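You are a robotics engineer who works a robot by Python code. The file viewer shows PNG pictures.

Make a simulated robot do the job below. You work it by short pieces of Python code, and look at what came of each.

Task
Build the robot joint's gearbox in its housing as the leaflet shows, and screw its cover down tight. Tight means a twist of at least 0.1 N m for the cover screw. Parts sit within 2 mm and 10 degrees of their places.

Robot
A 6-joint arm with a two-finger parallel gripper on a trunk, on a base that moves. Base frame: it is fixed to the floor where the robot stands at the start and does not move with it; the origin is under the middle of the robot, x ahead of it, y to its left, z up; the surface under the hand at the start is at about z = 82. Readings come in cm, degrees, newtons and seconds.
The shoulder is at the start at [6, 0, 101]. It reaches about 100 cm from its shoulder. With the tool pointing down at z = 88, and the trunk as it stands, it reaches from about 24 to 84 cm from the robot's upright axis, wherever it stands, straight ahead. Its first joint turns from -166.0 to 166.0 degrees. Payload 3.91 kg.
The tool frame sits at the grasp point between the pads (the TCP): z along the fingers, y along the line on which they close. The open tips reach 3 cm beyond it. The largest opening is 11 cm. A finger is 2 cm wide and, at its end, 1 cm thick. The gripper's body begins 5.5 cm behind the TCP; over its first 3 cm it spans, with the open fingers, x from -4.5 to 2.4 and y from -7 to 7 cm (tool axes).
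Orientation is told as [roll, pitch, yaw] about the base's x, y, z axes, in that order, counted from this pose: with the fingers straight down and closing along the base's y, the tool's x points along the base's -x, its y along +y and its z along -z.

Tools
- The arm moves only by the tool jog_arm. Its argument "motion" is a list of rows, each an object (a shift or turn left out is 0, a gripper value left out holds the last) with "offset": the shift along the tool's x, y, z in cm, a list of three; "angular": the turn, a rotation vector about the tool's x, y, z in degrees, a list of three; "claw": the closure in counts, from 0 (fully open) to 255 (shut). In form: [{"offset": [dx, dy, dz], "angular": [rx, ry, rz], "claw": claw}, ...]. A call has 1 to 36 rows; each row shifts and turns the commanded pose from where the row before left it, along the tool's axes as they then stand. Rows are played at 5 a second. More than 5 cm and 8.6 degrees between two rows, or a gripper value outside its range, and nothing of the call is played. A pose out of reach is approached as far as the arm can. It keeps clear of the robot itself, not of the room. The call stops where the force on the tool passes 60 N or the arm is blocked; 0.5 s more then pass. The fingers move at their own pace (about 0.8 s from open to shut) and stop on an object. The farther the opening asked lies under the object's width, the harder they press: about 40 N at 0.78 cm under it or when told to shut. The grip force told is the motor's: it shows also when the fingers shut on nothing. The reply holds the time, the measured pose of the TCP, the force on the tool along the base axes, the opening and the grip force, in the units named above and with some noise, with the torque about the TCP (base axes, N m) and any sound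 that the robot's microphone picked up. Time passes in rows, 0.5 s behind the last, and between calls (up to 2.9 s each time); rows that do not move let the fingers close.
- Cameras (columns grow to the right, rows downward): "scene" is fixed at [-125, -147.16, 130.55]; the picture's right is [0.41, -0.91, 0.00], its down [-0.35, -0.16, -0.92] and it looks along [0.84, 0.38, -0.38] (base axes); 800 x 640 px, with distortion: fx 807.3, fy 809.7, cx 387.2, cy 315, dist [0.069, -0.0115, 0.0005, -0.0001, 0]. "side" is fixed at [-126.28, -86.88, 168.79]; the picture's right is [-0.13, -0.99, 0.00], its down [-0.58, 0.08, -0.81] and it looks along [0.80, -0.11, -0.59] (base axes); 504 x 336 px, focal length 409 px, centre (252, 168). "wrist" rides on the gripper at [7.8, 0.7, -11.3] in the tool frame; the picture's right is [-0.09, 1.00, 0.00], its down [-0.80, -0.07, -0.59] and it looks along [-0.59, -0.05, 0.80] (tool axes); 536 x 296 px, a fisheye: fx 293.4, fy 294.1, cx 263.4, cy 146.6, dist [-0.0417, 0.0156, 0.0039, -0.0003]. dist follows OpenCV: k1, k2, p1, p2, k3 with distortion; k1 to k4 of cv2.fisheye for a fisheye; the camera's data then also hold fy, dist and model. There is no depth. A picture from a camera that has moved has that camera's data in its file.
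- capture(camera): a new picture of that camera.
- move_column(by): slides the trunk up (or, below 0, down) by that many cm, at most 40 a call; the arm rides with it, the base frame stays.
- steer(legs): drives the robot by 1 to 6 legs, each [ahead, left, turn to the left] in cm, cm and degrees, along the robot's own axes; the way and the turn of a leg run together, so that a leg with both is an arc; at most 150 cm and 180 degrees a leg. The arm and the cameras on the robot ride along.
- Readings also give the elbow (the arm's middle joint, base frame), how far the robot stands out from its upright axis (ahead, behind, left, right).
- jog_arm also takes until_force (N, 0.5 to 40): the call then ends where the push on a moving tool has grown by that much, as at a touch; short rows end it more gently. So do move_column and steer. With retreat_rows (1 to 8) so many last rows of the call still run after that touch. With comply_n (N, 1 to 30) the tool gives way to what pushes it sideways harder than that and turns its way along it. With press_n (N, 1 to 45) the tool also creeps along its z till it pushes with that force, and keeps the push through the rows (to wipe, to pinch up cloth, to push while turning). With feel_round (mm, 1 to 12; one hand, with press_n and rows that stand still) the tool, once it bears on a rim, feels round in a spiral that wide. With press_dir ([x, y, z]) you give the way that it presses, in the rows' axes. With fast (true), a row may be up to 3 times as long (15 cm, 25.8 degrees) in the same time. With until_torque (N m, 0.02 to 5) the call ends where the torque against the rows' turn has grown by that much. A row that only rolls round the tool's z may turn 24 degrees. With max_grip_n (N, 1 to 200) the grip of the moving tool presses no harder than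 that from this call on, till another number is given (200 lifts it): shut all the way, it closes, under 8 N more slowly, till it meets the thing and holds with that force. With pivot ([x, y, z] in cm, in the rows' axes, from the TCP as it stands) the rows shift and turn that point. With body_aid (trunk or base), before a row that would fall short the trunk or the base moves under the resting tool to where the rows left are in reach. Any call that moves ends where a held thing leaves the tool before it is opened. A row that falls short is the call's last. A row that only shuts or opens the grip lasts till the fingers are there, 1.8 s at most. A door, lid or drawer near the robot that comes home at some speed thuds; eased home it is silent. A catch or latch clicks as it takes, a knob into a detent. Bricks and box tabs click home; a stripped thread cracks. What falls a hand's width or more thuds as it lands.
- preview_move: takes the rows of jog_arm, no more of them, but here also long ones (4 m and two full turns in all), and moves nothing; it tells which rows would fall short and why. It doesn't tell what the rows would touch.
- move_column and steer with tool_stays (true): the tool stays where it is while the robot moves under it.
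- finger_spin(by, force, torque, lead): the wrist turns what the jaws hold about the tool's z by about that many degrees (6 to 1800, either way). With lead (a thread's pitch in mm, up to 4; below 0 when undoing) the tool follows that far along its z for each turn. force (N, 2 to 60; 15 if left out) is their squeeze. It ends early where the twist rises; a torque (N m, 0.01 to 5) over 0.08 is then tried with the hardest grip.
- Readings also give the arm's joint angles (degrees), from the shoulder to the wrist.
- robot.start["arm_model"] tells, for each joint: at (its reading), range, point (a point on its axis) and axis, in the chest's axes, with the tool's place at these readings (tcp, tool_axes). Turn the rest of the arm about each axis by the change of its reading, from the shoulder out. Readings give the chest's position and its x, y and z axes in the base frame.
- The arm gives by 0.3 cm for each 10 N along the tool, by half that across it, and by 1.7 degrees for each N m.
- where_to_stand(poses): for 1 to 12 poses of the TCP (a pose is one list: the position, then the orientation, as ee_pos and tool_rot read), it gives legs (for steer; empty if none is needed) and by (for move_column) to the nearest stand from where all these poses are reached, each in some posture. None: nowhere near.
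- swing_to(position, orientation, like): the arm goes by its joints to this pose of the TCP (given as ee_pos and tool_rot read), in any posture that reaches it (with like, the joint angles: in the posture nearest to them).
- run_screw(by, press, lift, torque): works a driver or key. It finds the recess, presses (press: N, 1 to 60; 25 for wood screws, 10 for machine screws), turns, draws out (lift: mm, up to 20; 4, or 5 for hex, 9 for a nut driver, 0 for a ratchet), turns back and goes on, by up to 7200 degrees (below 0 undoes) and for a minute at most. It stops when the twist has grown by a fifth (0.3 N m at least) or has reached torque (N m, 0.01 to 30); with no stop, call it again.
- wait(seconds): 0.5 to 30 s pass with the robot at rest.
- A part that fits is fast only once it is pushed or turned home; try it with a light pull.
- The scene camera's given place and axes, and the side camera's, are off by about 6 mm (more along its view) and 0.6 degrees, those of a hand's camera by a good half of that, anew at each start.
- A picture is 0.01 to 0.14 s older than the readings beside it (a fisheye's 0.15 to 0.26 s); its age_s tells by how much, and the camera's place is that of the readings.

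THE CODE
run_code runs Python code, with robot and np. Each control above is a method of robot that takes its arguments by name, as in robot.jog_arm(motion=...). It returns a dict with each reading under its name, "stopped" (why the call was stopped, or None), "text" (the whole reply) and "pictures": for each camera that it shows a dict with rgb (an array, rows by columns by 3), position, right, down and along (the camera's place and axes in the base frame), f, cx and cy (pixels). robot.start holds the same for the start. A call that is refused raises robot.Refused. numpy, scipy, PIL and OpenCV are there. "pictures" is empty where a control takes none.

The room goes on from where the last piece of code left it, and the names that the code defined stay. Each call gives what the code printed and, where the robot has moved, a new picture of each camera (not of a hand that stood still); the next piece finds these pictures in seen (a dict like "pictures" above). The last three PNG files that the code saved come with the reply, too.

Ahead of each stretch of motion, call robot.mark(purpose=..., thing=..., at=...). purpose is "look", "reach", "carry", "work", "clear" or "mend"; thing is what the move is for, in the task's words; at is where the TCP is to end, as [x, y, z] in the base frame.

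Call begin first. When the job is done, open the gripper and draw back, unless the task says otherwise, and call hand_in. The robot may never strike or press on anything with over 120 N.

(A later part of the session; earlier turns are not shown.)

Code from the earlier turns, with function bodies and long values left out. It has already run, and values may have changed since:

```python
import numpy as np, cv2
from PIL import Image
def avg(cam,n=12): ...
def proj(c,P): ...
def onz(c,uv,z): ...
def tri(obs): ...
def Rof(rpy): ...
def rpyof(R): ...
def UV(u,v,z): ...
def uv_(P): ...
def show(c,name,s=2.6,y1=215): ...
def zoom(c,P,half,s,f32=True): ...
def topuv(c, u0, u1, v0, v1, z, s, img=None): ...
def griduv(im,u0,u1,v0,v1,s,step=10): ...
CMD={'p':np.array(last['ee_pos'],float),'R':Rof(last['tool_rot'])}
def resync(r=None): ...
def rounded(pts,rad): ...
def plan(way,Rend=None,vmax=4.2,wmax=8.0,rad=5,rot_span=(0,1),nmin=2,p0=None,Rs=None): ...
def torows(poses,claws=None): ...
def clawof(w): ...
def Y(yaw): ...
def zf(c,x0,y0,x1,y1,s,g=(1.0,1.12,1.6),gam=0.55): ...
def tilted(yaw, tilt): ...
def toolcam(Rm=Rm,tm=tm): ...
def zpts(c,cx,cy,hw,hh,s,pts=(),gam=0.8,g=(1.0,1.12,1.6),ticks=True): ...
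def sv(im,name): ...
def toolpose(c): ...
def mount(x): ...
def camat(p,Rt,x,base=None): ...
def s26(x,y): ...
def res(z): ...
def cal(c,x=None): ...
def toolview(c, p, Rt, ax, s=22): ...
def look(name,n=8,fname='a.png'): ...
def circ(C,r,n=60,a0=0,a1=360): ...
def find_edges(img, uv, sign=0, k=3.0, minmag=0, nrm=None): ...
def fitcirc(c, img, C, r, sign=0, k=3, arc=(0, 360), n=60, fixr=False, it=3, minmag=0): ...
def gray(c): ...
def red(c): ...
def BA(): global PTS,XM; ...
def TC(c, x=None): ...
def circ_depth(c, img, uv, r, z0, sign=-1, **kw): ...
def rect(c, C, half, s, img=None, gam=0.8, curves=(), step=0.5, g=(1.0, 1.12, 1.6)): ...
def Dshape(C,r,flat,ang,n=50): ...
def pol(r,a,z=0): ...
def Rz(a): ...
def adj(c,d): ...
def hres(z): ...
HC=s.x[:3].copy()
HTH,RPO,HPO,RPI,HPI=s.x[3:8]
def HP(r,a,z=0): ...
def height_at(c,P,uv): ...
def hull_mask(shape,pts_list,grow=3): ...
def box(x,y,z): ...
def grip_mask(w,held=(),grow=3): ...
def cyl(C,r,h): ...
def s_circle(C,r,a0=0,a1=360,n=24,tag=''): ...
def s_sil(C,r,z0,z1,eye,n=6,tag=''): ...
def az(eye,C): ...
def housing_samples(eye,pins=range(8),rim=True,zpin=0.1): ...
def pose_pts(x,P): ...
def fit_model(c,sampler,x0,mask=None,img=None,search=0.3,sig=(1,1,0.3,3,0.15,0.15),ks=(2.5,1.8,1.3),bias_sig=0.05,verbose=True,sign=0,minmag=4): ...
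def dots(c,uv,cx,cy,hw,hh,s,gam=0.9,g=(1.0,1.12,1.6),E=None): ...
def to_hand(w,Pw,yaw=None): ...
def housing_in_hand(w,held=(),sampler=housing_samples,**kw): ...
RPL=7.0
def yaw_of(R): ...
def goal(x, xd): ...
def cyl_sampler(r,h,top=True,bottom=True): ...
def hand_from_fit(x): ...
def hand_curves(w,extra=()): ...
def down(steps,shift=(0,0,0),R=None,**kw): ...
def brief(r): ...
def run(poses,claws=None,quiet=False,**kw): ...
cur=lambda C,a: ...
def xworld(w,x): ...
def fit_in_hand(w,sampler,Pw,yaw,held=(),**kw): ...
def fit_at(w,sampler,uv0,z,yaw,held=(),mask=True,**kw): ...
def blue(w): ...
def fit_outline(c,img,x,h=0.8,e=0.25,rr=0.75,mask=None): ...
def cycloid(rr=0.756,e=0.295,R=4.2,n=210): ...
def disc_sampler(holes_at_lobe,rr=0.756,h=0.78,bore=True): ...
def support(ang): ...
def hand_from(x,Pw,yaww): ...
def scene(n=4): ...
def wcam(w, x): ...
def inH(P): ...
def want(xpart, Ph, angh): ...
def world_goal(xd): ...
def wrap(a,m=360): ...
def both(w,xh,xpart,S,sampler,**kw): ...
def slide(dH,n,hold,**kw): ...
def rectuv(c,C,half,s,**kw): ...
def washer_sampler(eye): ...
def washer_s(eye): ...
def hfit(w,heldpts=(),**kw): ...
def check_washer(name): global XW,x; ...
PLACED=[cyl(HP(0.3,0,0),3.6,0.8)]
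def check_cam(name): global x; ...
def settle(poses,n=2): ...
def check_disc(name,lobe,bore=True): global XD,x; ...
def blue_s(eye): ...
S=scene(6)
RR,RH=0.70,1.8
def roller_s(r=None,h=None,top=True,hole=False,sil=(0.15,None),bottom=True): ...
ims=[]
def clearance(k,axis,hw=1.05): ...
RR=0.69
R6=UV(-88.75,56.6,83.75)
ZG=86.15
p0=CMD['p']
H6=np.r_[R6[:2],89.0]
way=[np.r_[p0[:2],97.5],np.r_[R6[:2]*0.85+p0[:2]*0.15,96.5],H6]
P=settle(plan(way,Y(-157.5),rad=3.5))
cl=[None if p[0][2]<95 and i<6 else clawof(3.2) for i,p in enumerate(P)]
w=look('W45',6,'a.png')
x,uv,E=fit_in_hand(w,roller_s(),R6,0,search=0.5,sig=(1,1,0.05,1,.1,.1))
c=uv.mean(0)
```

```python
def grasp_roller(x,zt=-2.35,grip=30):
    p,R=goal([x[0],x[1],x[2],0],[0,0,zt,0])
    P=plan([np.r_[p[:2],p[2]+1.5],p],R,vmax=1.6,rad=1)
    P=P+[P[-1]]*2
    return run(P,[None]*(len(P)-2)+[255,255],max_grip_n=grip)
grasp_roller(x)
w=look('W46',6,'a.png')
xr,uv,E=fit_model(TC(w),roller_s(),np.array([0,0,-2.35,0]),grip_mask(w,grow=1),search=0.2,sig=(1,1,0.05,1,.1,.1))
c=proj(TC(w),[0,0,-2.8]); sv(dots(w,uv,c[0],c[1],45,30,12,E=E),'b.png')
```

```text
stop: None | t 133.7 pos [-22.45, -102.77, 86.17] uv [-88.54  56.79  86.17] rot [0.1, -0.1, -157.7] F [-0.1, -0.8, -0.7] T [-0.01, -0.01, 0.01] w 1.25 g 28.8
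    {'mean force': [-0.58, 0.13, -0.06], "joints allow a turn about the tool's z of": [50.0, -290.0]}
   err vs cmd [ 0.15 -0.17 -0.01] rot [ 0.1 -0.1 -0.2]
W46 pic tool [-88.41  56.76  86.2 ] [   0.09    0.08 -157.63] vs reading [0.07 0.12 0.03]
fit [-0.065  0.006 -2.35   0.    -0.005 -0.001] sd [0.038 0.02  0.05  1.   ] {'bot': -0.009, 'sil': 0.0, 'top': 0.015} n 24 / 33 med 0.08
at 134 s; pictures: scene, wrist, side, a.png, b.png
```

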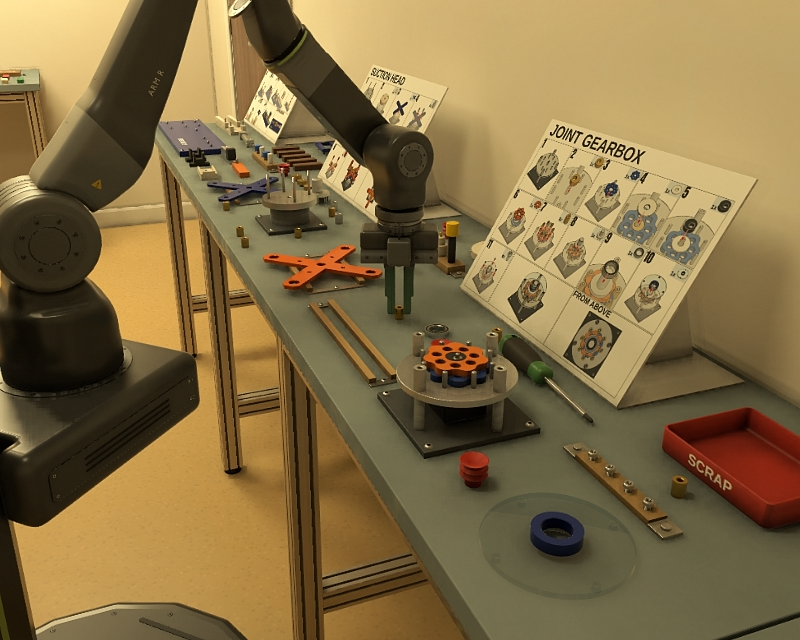

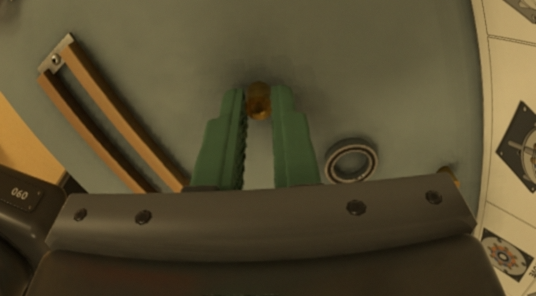

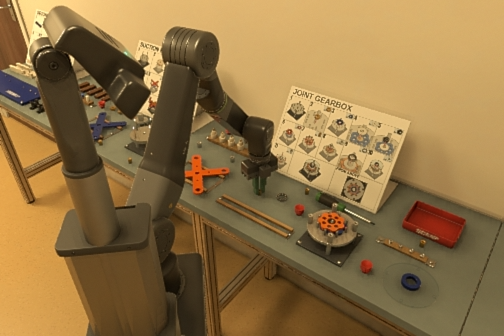

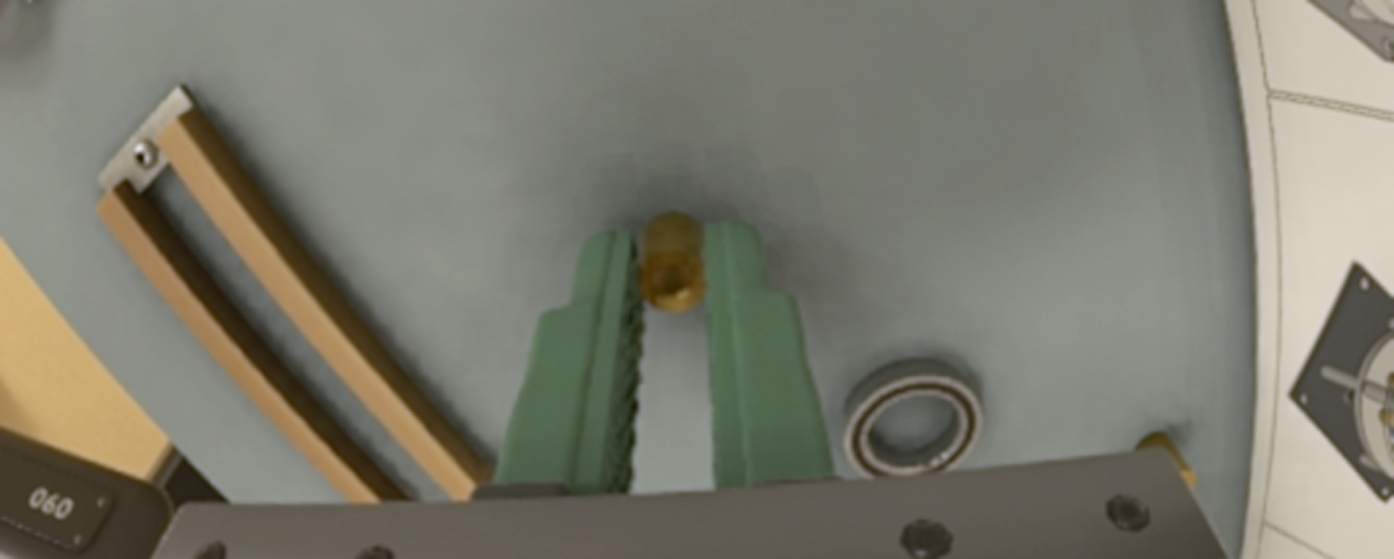

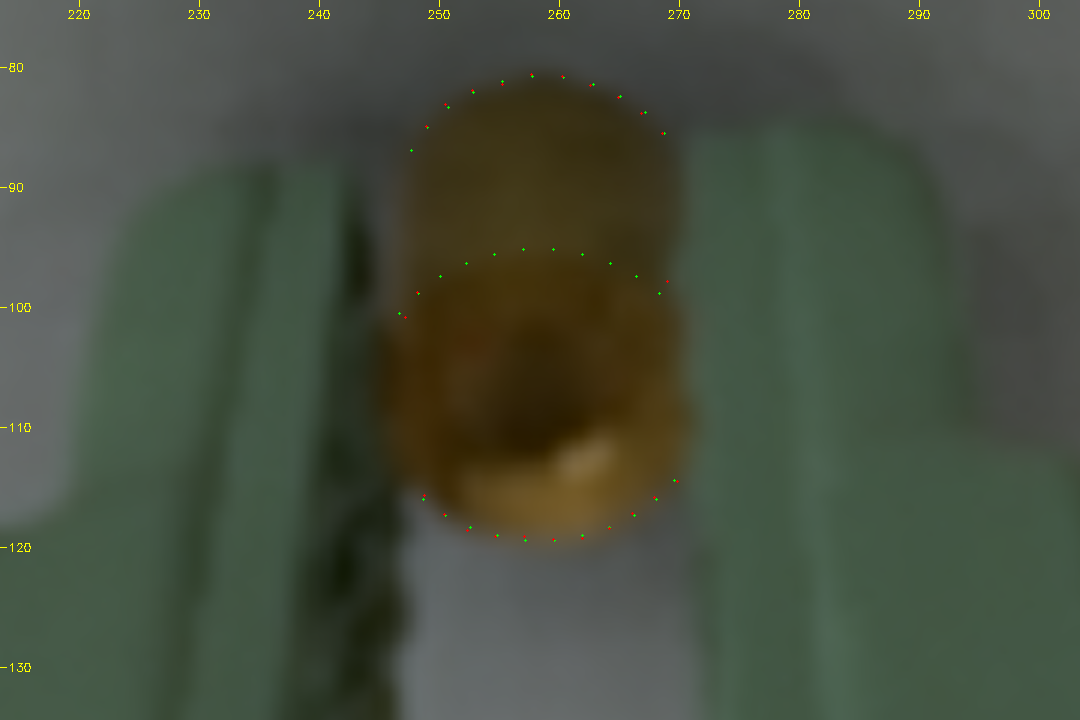

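```python
PLACED.append(cyl(HC+Rz(HTH)@np.array([-0.3,-0.08,0.98]),3.8,0.8))
DONE=[]
def roller_pts(xr): return cyl(np.array(xr[:3])-[0,0,RH],RR+0.05,RH)
def pin_hover(k,xr,yaw,gap=0.7):
    Ph=pol(4.2,45*k,1.9+gap+RH)
    return HC+Rz(HTH)@Ph-Rz(yaw)@np.array(xr[:3]),Y(yaw)
def measure_pin(name,k,xr,fn='b.png'):
    w=look(name,6,None); S=scene(6)
    xr2,uv,E=fit_model(TC(w),roller_s(),np.r_[xr[:3],0],grip_mask(w,grow=1),search=0.08,sig=(1,1,0.03,1,.1,.1),bias_sig=0.02)
    free=[j for j in range(8) if j not in DONE]
    xh,uvh=hfit(w,[roller_pts(xr2)],sampler=lambda eye:housing_samples(eye,pins=free))
    p,Hw=hand_from_fit(xh); cw=wcam(w,xh); Pw=p+Hw@xr2[:3]
    print('   hand tilt vs housing',xh[4:].round(2))
    xs,uvs,Es=fit_model(S,roller_s(top=False,sil=(0.85,None)),np.r_[Pw,0],search=0.12,sig=(1,1,0.03,1,.1,.1),ks=(1.5,1.2,1.0),bias_sig=0.02)
    b=np.array([0,0,-RH]); Pb,e=tri([(cw,proj(cw,Pw+b)),(S,proj(S,xs[:3]+b))])
    C=pol(4.2,45*k); print('   bottom minus pin: wrist only',inH(Pw+b)-C,'both',inH(Pb)-C,e)
    c=proj(TC(w),[0,0,-4]); im1=dots(w,np.vstack([uv,uvh]),c[0],c[1],150,90,4)
    c=proj(S,Pb); im2=zpts(S,c[0],c[1],22,30,12,[proj(S,circ(HP(4.2,45*k,1.9),0.3)),proj(S,circ(Pb,RR))],g=(1,1,1))
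    sv(np.hstack([im1,im2]),fn)
    return w,S,xh,xr2,inH(Pw+b)-C,inH(Pb)-C
k=2
p,R=pin_hover(k,xr,-157.5)
robot.mark(purpose='carry',thing='roller',at=[float(p[0]),float(p[1]),float(p[2]-1.7)])
p0=CMD['p']
P=settle(plan([np.r_[p0[:2]*0.93+p[:2]*0.07,97.0],np.r_[p[:2],97.2],p],R,rad=4))
for q in P: print(uv_(q[0]))
run(P)
w,S,xh,xr,dW,dB=measure_pin('W47',k,xr)
```

```text
[-88.64  56.57  86.81]
[-89.    56.57  88.69]
[-89.58  56.57  91.82]
[-90.77  56.57  95.41]
[-94.11  56.57  97.01]
[-97.93  56.57  97.06]
[-101.75   56.58   97.08]
[-105.57   56.58   97.11]
[-109.4    56.58   97.14]
[-113.22   56.58   97.17]
[-116.31   56.58   96.6 ]
[-117.34   56.58   95.08]
[-117.37   56.58   94.44]
[-117.37   56.58   94.44]
[-117.37   56.58   94.44]
stop: None | t 136.8 pos [-43.01, -122.91, 94.37] uv [-117.32   56.5    94.37] rot [0.1, 0.0, -157.7] F [-0.1, -1.0, -0.3] T [-0.02, 0.01, 0.0] w 1.24 g 28.6
    {'mean force': [0.17, 0.0, -0.06], "joints allow a turn about the tool's z of": [80.0, -260.0]}
   err vs cmd [-0.03  0.09 -0.07] rot [ 0.1  0.  -0.2]
W47 pic tool [-117.22   56.54   94.55] [   0.14    0.08 -157.75] vs reading [0.1  0.04 0.18]
fit [-0.049 -0.015 -2.347 -0.001 -0.016  0.006] sd [0.019 0.011 0.03  1.   ] {'bot': 0.017, 'sil': 0.014, 'top': -0.003} n 30 / 36 med 0.08
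   housing in hand [ 1.468 -3.885 -6.678 23.1    0.128 -0.018] n 181 / 203 vs reading [-0.25 -0.11  0.17 -0.09]
   hand tilt vs housing [ 0.13 -0.02]
fit [ -43.179 -123.103   92.013    0.       0.001   -0.   ] sd [0.081 0.027 0.03  1.   ] {'bot': -0.002, 'sil': -0.015} n 22 / 28 med 0.12
   bottom minus pin: wrist only [ 0.128 -0.037  2.522] both [ 0.154 -0.044  2.468] [array([0.1, 0. ]), array([-0.1, -0. ])]
at 137 s; pictures: scene, wrist, side, b.png
```

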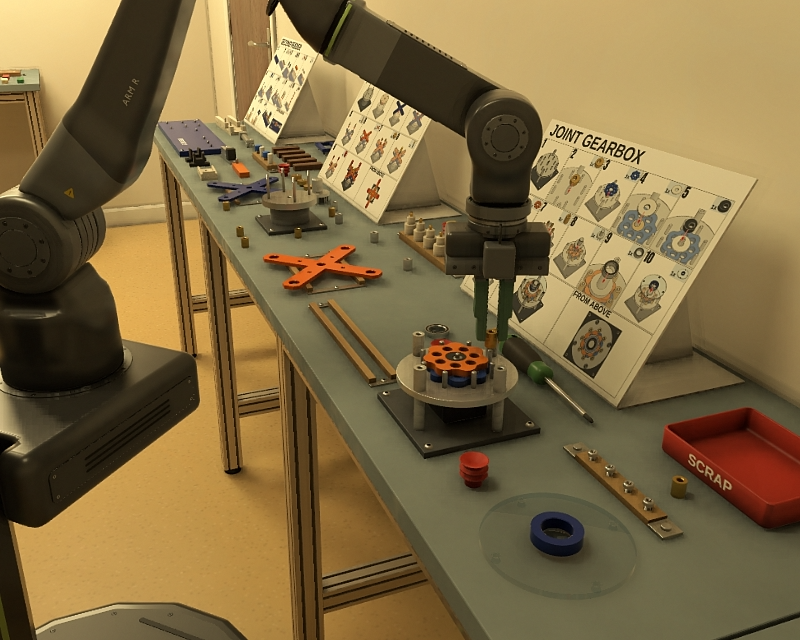

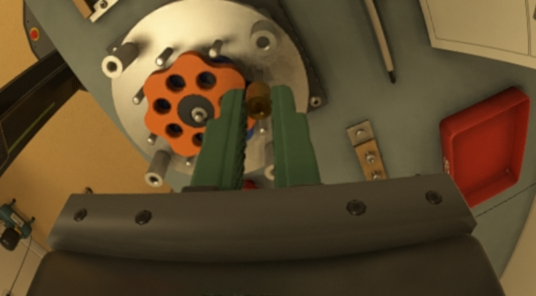

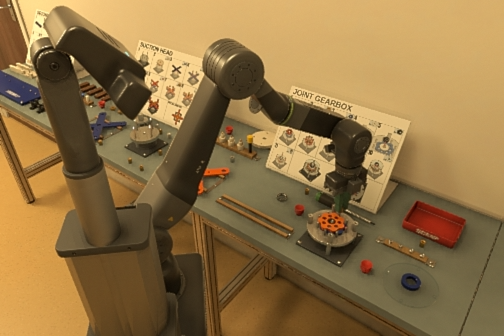

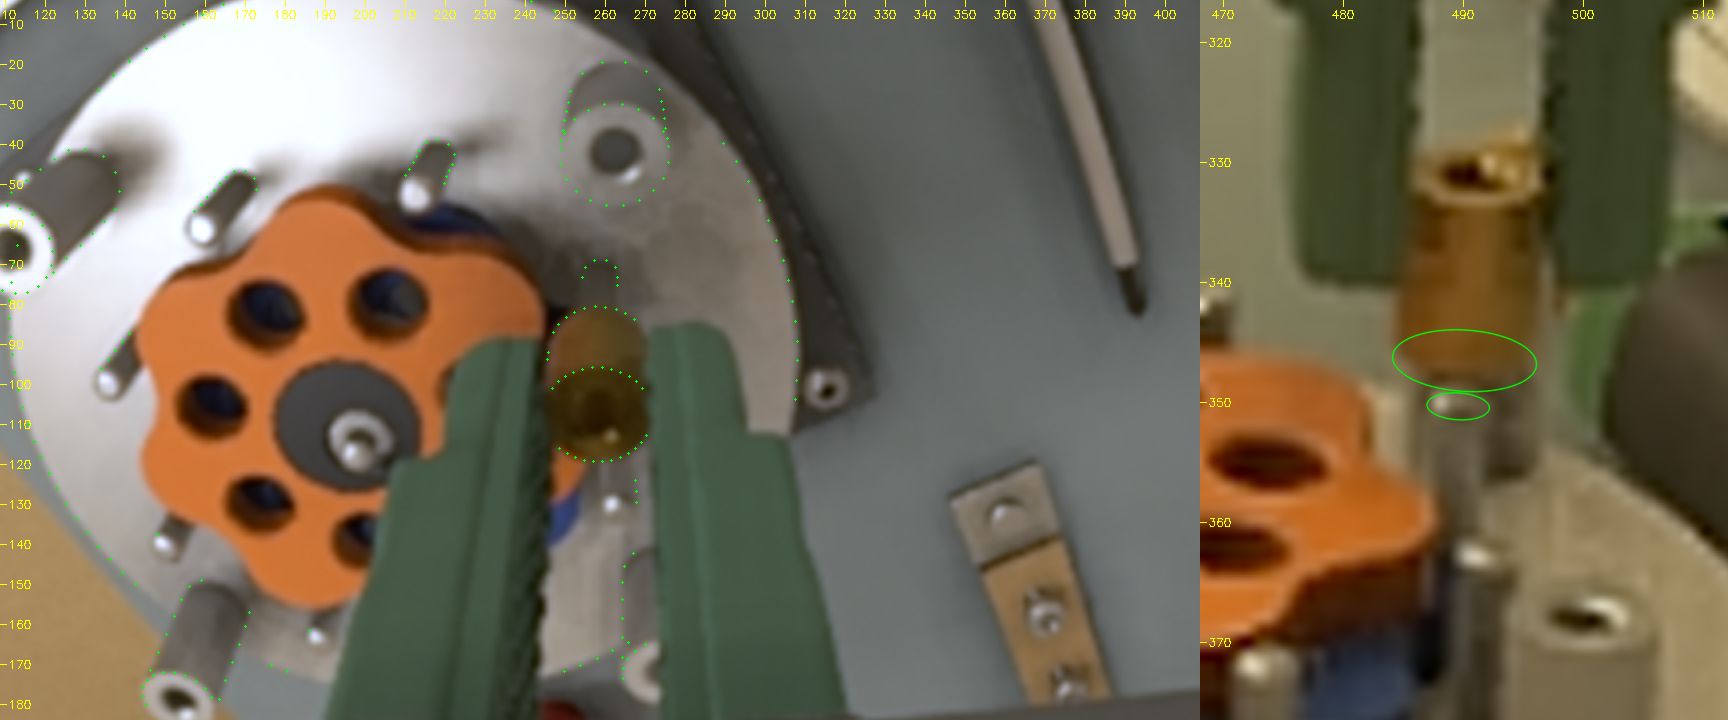

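```python
def insert(d,zbot,xr,tip_end=1.95,f=4,**kw):
    tip=zbot+RH-(xr[2]+3.04); D=tip-tip_end; sh=-(Rz(HTH)@np.r_[d[:2],0])
    n=max(2,int(np.ceil((D-0.2)/0.35))); z0=CMD['p'][2]; pc=CMD['p']+sh
    r=down([0.1,0.1]+[(D-0.2)/n]*n,sh,until_force=f,**kw)
    print('   planned',round(D,2),'went',round(z0-r['ee_pos'][2],2)); return r,pc-[0,0,D]
d=(dW+dB)/2
r,pend=insert(d,d[2],xr)
def inspect_pin(name,k,xr,fn='b.png',held=True):
    w=look(name,6,None); S=scene(6)
    xr2,uv,E=fit_model(TC(w),roller_s(),np.r_[xr[:3],0],grip_mask(w,grow=1),search=0.08,sig=(1,1,0.03,1,.1,.1),bias_sig=0.02)
    free=[j for j in range(8) if j not in DONE and j!=k]
    xh,uvh=hfit(w,[roller_pts(xr2)],sampler=lambda eye:housing_samples(eye,pins=free))
    p,Hw=hand_from_fit(xh); Pw=p+Hw@xr2[:3]; b=np.array([0,0,-RH]); C=pol(4.2,45*k)
    print('   bottom minus pin',inH(Pw+b)-C,'tips',round(inH(p)[2]-3.04,2))
    c=proj(TC(w),[0,0,-3]); im1=dots(w,np.vstack([uv,uvh]),c[0],c[1],100,60,6)
    c=proj(S,Pw+b/2); im2=zpts(S,c[0],c[1],22,30,12,[],g=(1,1,1))
    sv(np.hstack([im1,im2]),fn); return w,S,xh,xr2,inH(Pw+b)-C
w,S,xh,xr2,d2=inspect_pin('W48',k,xr)
```

```text
stop: None | t 138.6 pos [-42.95, -122.81, 92.73] uv [-117.21   56.47   92.73] rot [0.1, 0.0, -157.7] F [-0.1, -0.1, -0.1] T [0.0, 0.0, 0.03] w 1.24 g 28.5
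    {"joints allow a turn about the tool's z of": [80.0, -260.0]}
   err vs cmd [-0.09  0.12 -0.06] rot [ 0.1  0.  -0.2]
   planned 1.65 went 1.71
W48 pic tool [-117.28   56.63   92.86] [   0.08    0.1  -157.6 ] vs reading [ 0.07 -0.16  0.13]
fit [-0.046 -0.018 -2.346 -0.    -0.007  0.003] sd [0.021 0.017 0.03  1.   ] {'bot': 0.004, 'sil': 0.009, 'top': -0.003} n 21 / 36 med 0.06
   housing in hand [ 1.606 -3.834 -5.152 23.189  0.188 -0.007] n 154 / 173 vs reading [-0.09  0.04  0.    0.15]
   bottom minus pin [-0.012 -0.033  0.994] tips 2.1
at 139 s; pictures: scene, wrist, side, b.png
```

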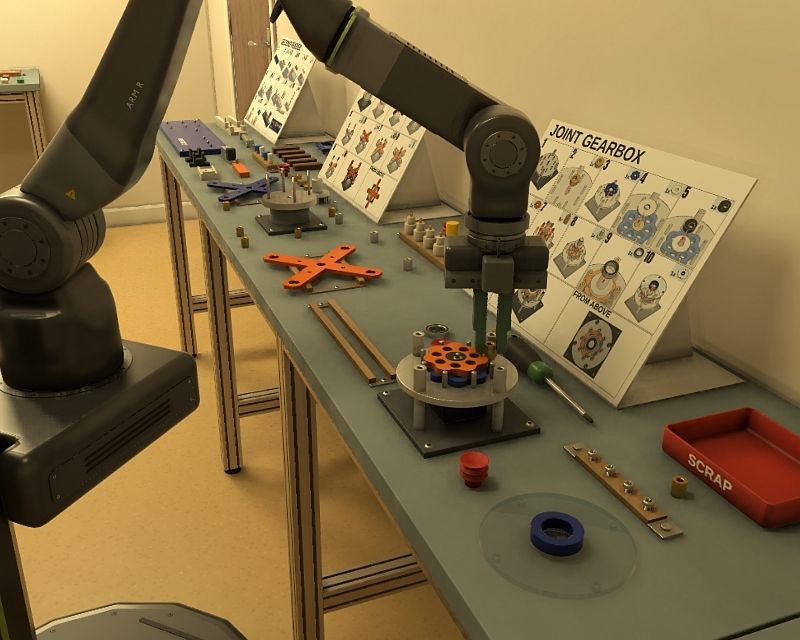

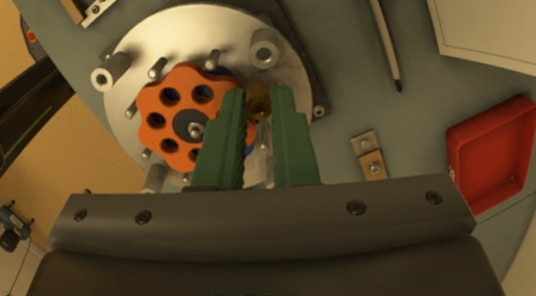

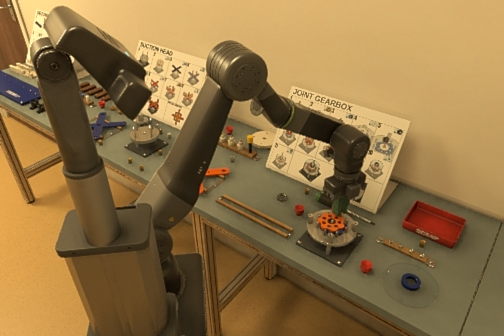

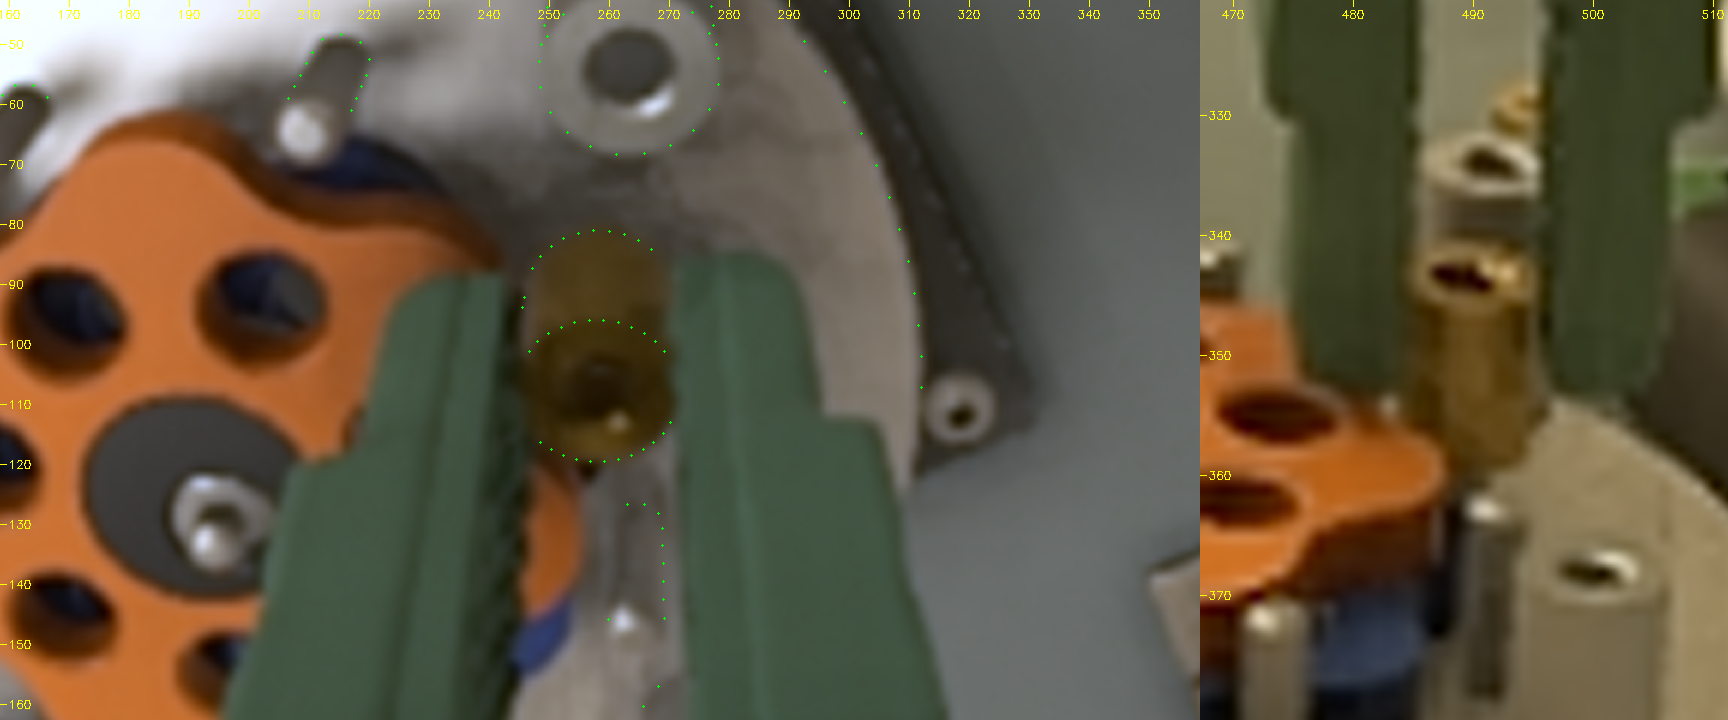

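```python
def seated(name,k,fn='b.png'):
    w=look(name,6,None); S=scene(6)
    free=[j for j in range(8) if j not in DONE and j!=k]
    rp=cyl(HP(4.2,45*k,0),RR+0.05,RH+0.5); PLACED.append(rp)
    xh,uvh=hfit(w,[],sampler=lambda eye:housing_samples(eye,pins=free)); PLACED.pop()
    cw=wcam(w,xh); T=HP(4.2,45*k,RH)
    c=proj(cw,T); im1=zpts(w,c[0],c[1],70,45,8,[proj(cw,circ(T,RR))])
    c=proj(S,T-[0,0,0.5]); im2=zpts(S,c[0],c[1],22,30,12,[proj(S,circ(T,RR))],g=(1,1,1))
    sv(np.hstack([im1,im2]),fn); return w,S,xh
robot.mark(purpose='clear',thing='roller',at=[float(a) for a in CMD['p']])
run([(CMD['p'],CMD['R'])]*2,[clawof(2.3)]*2)
w,S,xh=seated('W49',k)
```

```text
stop: None | t 139.6 pos [-42.92, -122.78, 92.75] uv [-117.17   56.47   92.75] rot [0.1, 0.0, -157.7] F [0.5, 0.1, 0.3] T [0.0, -0.02, 0.01] w 2.26 g 0.0
    {'mean force': [-0.5, -0.53, -0.17], "joints allow a turn about the tool's z of": [80.0, -260.0]}
   err vs cmd [-0.06  0.15 -0.04] rot [ 0.1  0.  -0.2]
W49 pic tool [-117.17   56.62   92.86] [   0.08    0.13 -157.7 ] vs reading [ 0.1  -0.11  0.11]
   housing in hand [ 1.689 -3.812 -5.062 23.129  0.171 -0.089] n 159 / 175 vs reading [-0.1   0.01  0.1  -0.01]
at 140 s; pictures: scene, wrist, side, b.png
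```

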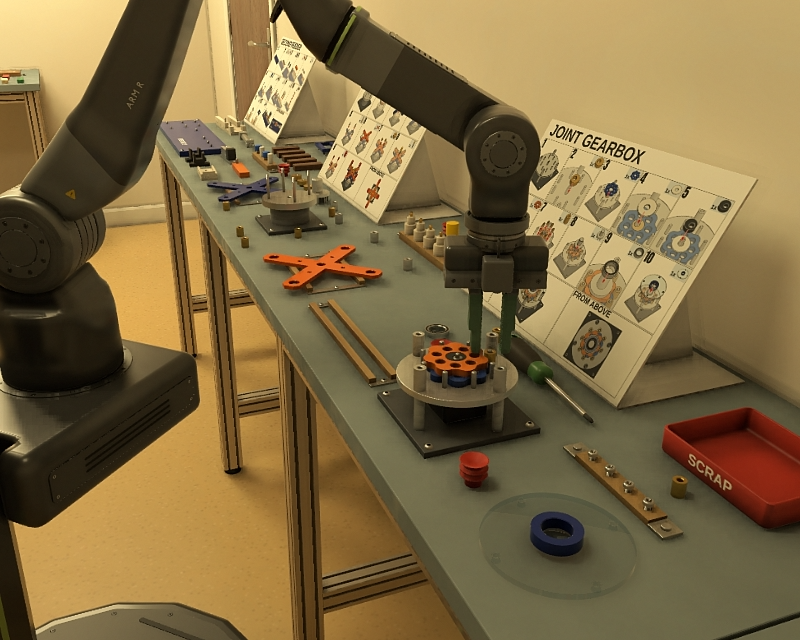

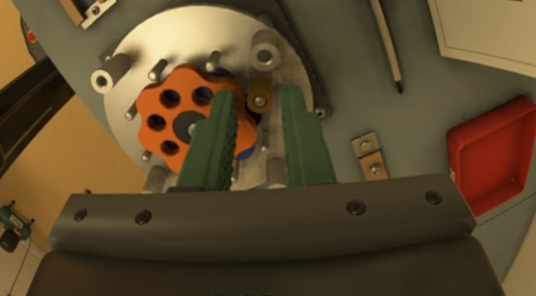

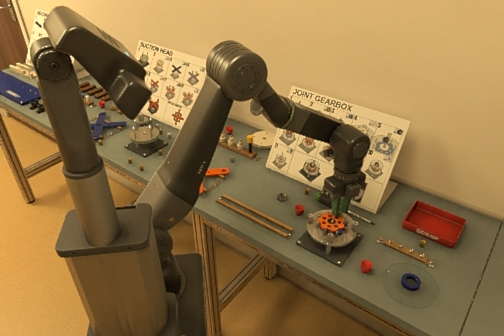

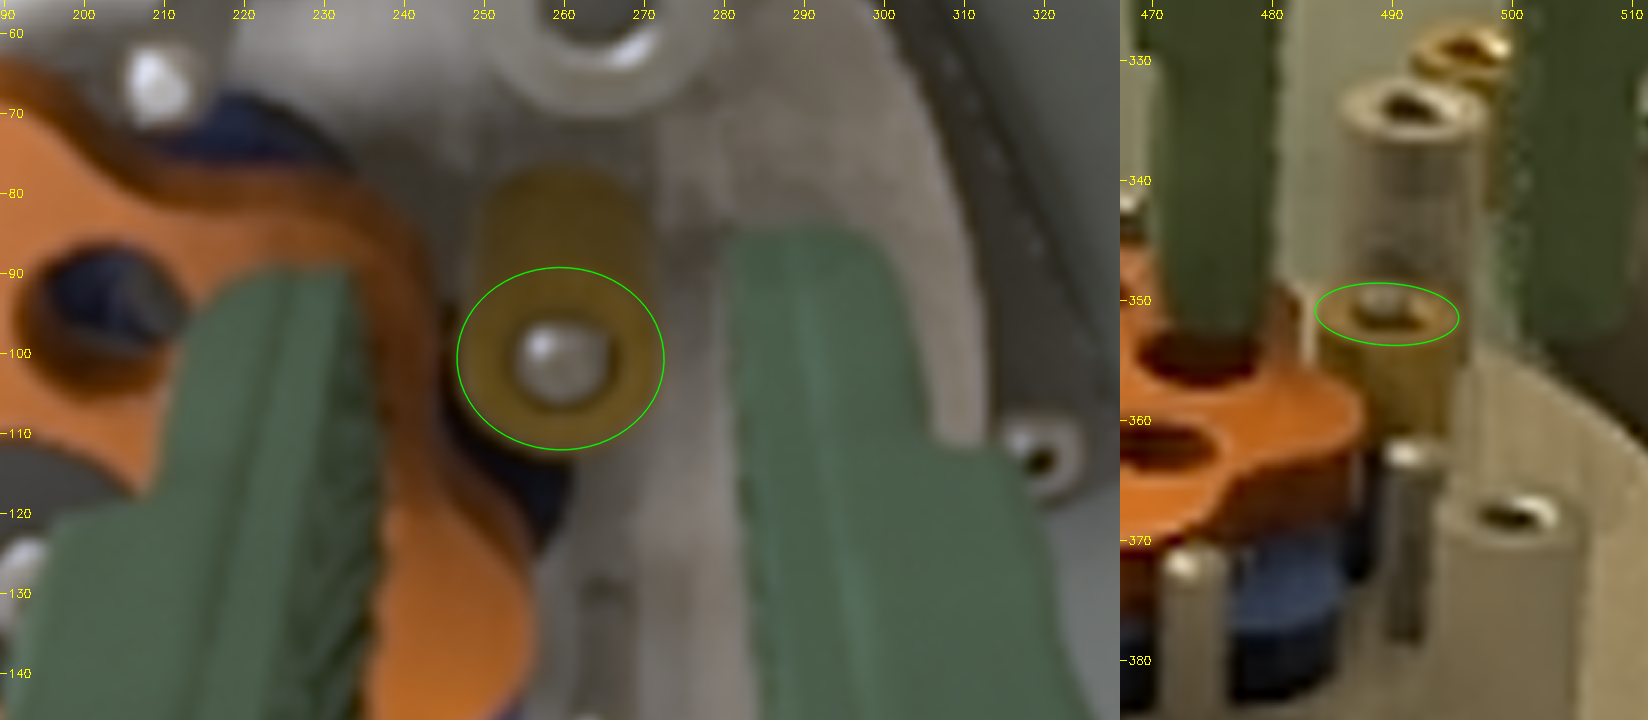

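```python
def placed(k): DONE.append(k); PLACED.append(cyl(HP(4.2,45*k,0),RR+0.05,RH+0.1))
placed(k)
R8=UV(-139.3,66.42,83.75); p0=CMD['p']
P=settle(plan([np.r_[p0[:2],97.0],np.r_[R8[:2]*0.9+p0[:2]*0.1,96.0],np.r_[R8[:2],89.0]],Y(-67.5),rad=3.5,rot_span=(0.06,0.95),wmax=8.4))
pv=robot.preview_move(motion=torows(P+[(np.r_[R8[:2],86.0],Y(-67.5))])); print(pv['text'])
for q in P: print(uv_(q[0]),round(yaw_of(q[1])))
```

```text
every row is in reach
[-117.23   56.62   93.19] -157
[-117.3    56.65   94.38] -157
[-118.09   57.     96.14] -152
[-120.13   57.91   96.84] -144
[-122.32   58.88   96.74] -136
[-124.51   59.85   96.63] -129
[-126.7    60.83   96.52] -121
[-128.89   61.8    96.41] -113
[-131.08   62.77   96.3 ] -105
[-133.27   63.74   96.19] -97
[-135.44   64.7    95.85] -90
[-137.22   65.5    94.51] -82
[-138.23   65.94   92.4 ] -74
[-138.82   66.21   90.51] -68
[-139.18   66.37   89.38] -68
[-139.3    66.42   89.  ] -68
[-139.3    66.42   89.  ] -68
[-139.3    66.42   89.  ] -68
at 140 s; pictures: scene, wrist, side
```

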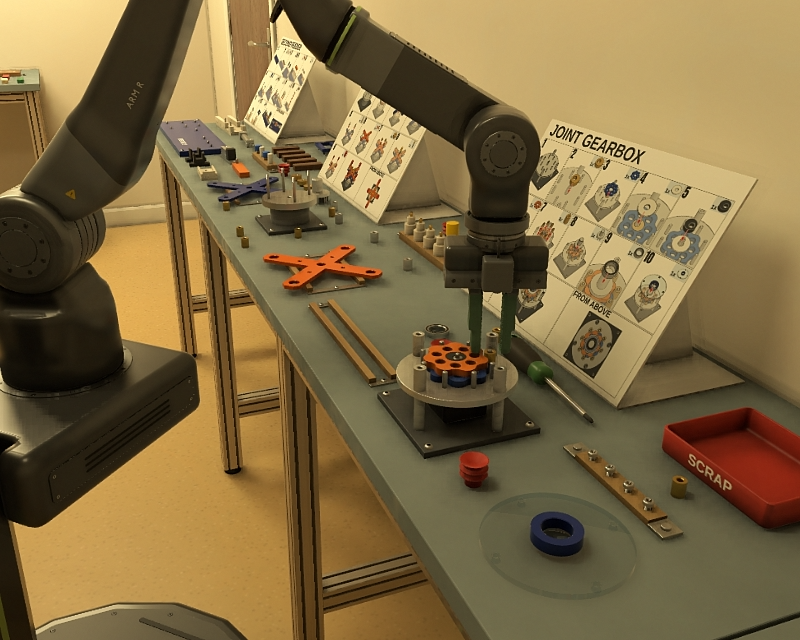

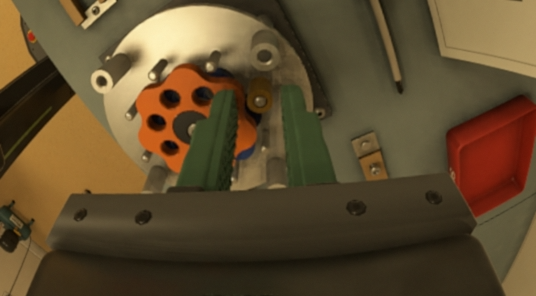

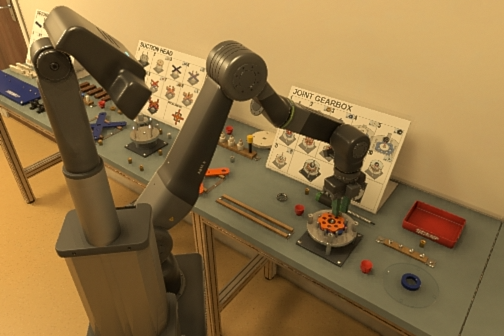

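```python
def find_roller(name,Pw,search=0.5):
    w=look(name,6,None)
    x,uv,E=fit_in_hand(w,roller_s(),Pw,0,search=search,sig=(1,1,0.05,1,.1,.1))
    c=proj(TC(w),[0,0,-4]); sv(dots(w,uv,c[0],c[1],150,90,4.5,E=E),'b.png'); return w,x
robot.mark(purpose='reach',thing='roller',at=[float(R8[0]),float(R8[1]),86.1])
run(P,[None,None]+[clawof(2.8)]*(len(P)-2))
w,x=find_roller('W50',R8)
```

```text
stop: None | t 143.3 pos [-51.59, -145.54, 88.97] uv [-139.39   66.43   88.97] rot [0.1, -0.3, -67.4] F [-0.8, -0.9, 0.2] T [-0.02, 0.02, -0.02] w 2.73 g 0.1
    {'mean force': [0.09, -0.27, -0.02], "joints allow a turn about the tool's z of": [180.0, -150.0]}
   err vs cmd [-0.06 -0.07 -0.03] rot [ 0.1 -0.3  0.1]
W50 pic tool [-139.43   66.38   89.21] [  0.15  -0.26 -67.46] vs reading [-0.06  0.01  0.24]
fit [ 0.056  0.3   -5.462 67.461 -0.156  0.264] sd [0.024 0.006 0.05  1.   ] {'bot': 0.007, 'sil': -0.004, 'top': 0.019} n 61 / 64 med 0.07
   -> world [-139.17   66.58   83.75] 360.0
at 143 s; pictures: scene, wrist, side, b.png
```

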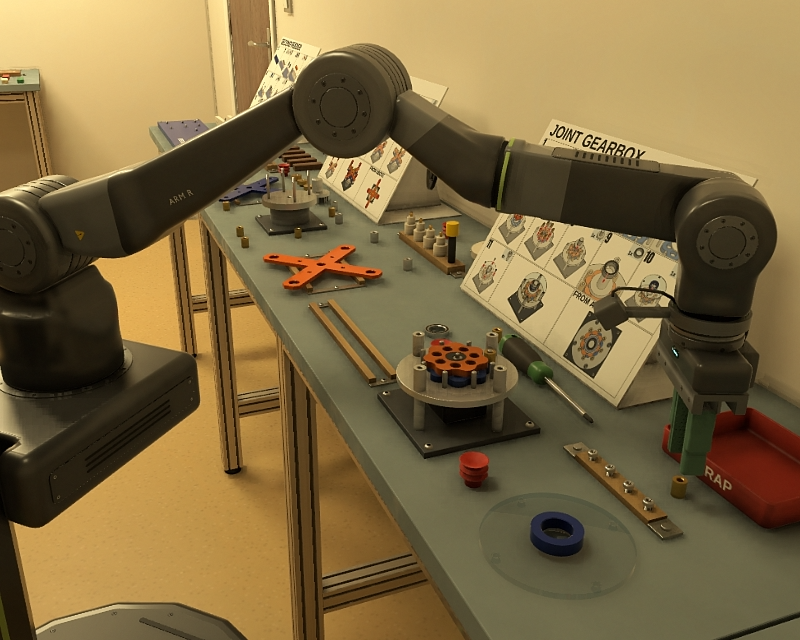

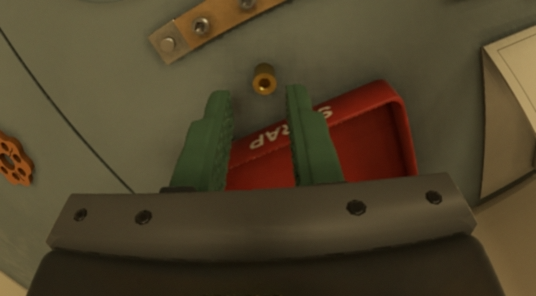

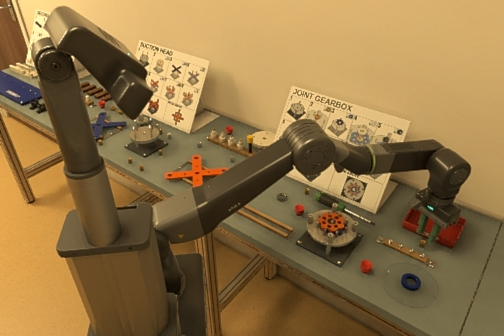

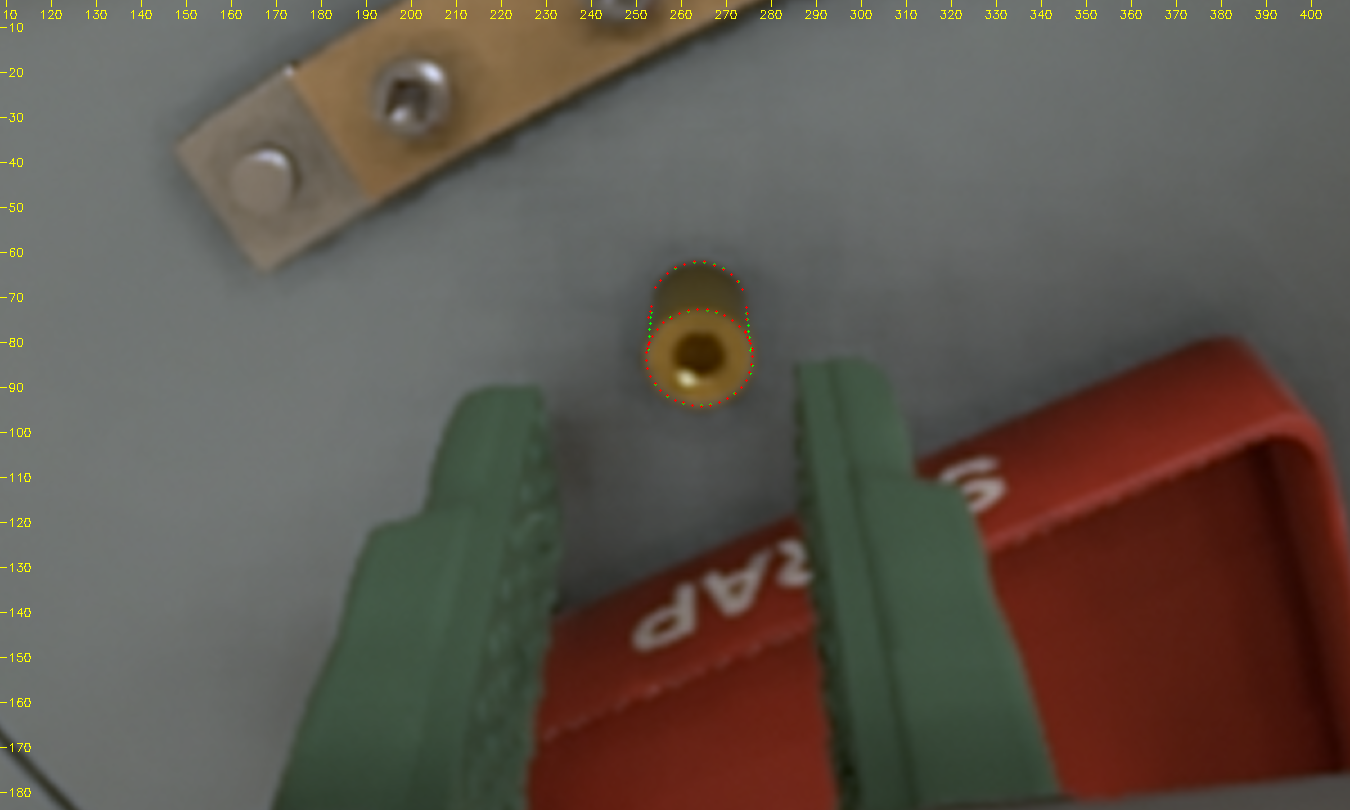

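```python
cw=cal(w); print('other disc',uv_(onz(cw,(8,158),82.75)))
print('tray bottom edge',uv_(onz(cw,(260,130),81.95)),'top',uv_(onz(cw,(260,154),85)))
w2=look('W50b',16,None)
Pd=onz(cw,(6,158),82.75)
im=rectuv(dict(cal(w2),f32=w2['f32'],rgb=w2['rgb']),Pd,7,50)
print(type(im),np.shape(im))
sv(zpts(w2,30,158,40,45,9),'a.png')
try: sv(im if im.dtype==np.uint8 else np.clip(im,0,255).astype(np.uint8),'b.png')
except Exception as e: print(e)
sd=avg('side',8); Image.fromarray(sd['rgb']).resize((1512,1008),Image.BICUBIC).save('c.png')
```

```text
other disc [-166.63   60.2    82.75]
tray bottom edge [-141.5    70.5    81.95] top [-141.4    70.34   85.  ]
W50b pic tool [-139.43   66.38   89.21] [  0.15  -0.26 -67.46] vs reading [-0.06  0.01  0.24]
<class 'numpy.ndarray'> (700, 700, 3)
side noise 0.71612996
at 143 s; pictures: a.png, b.png, c.png
```

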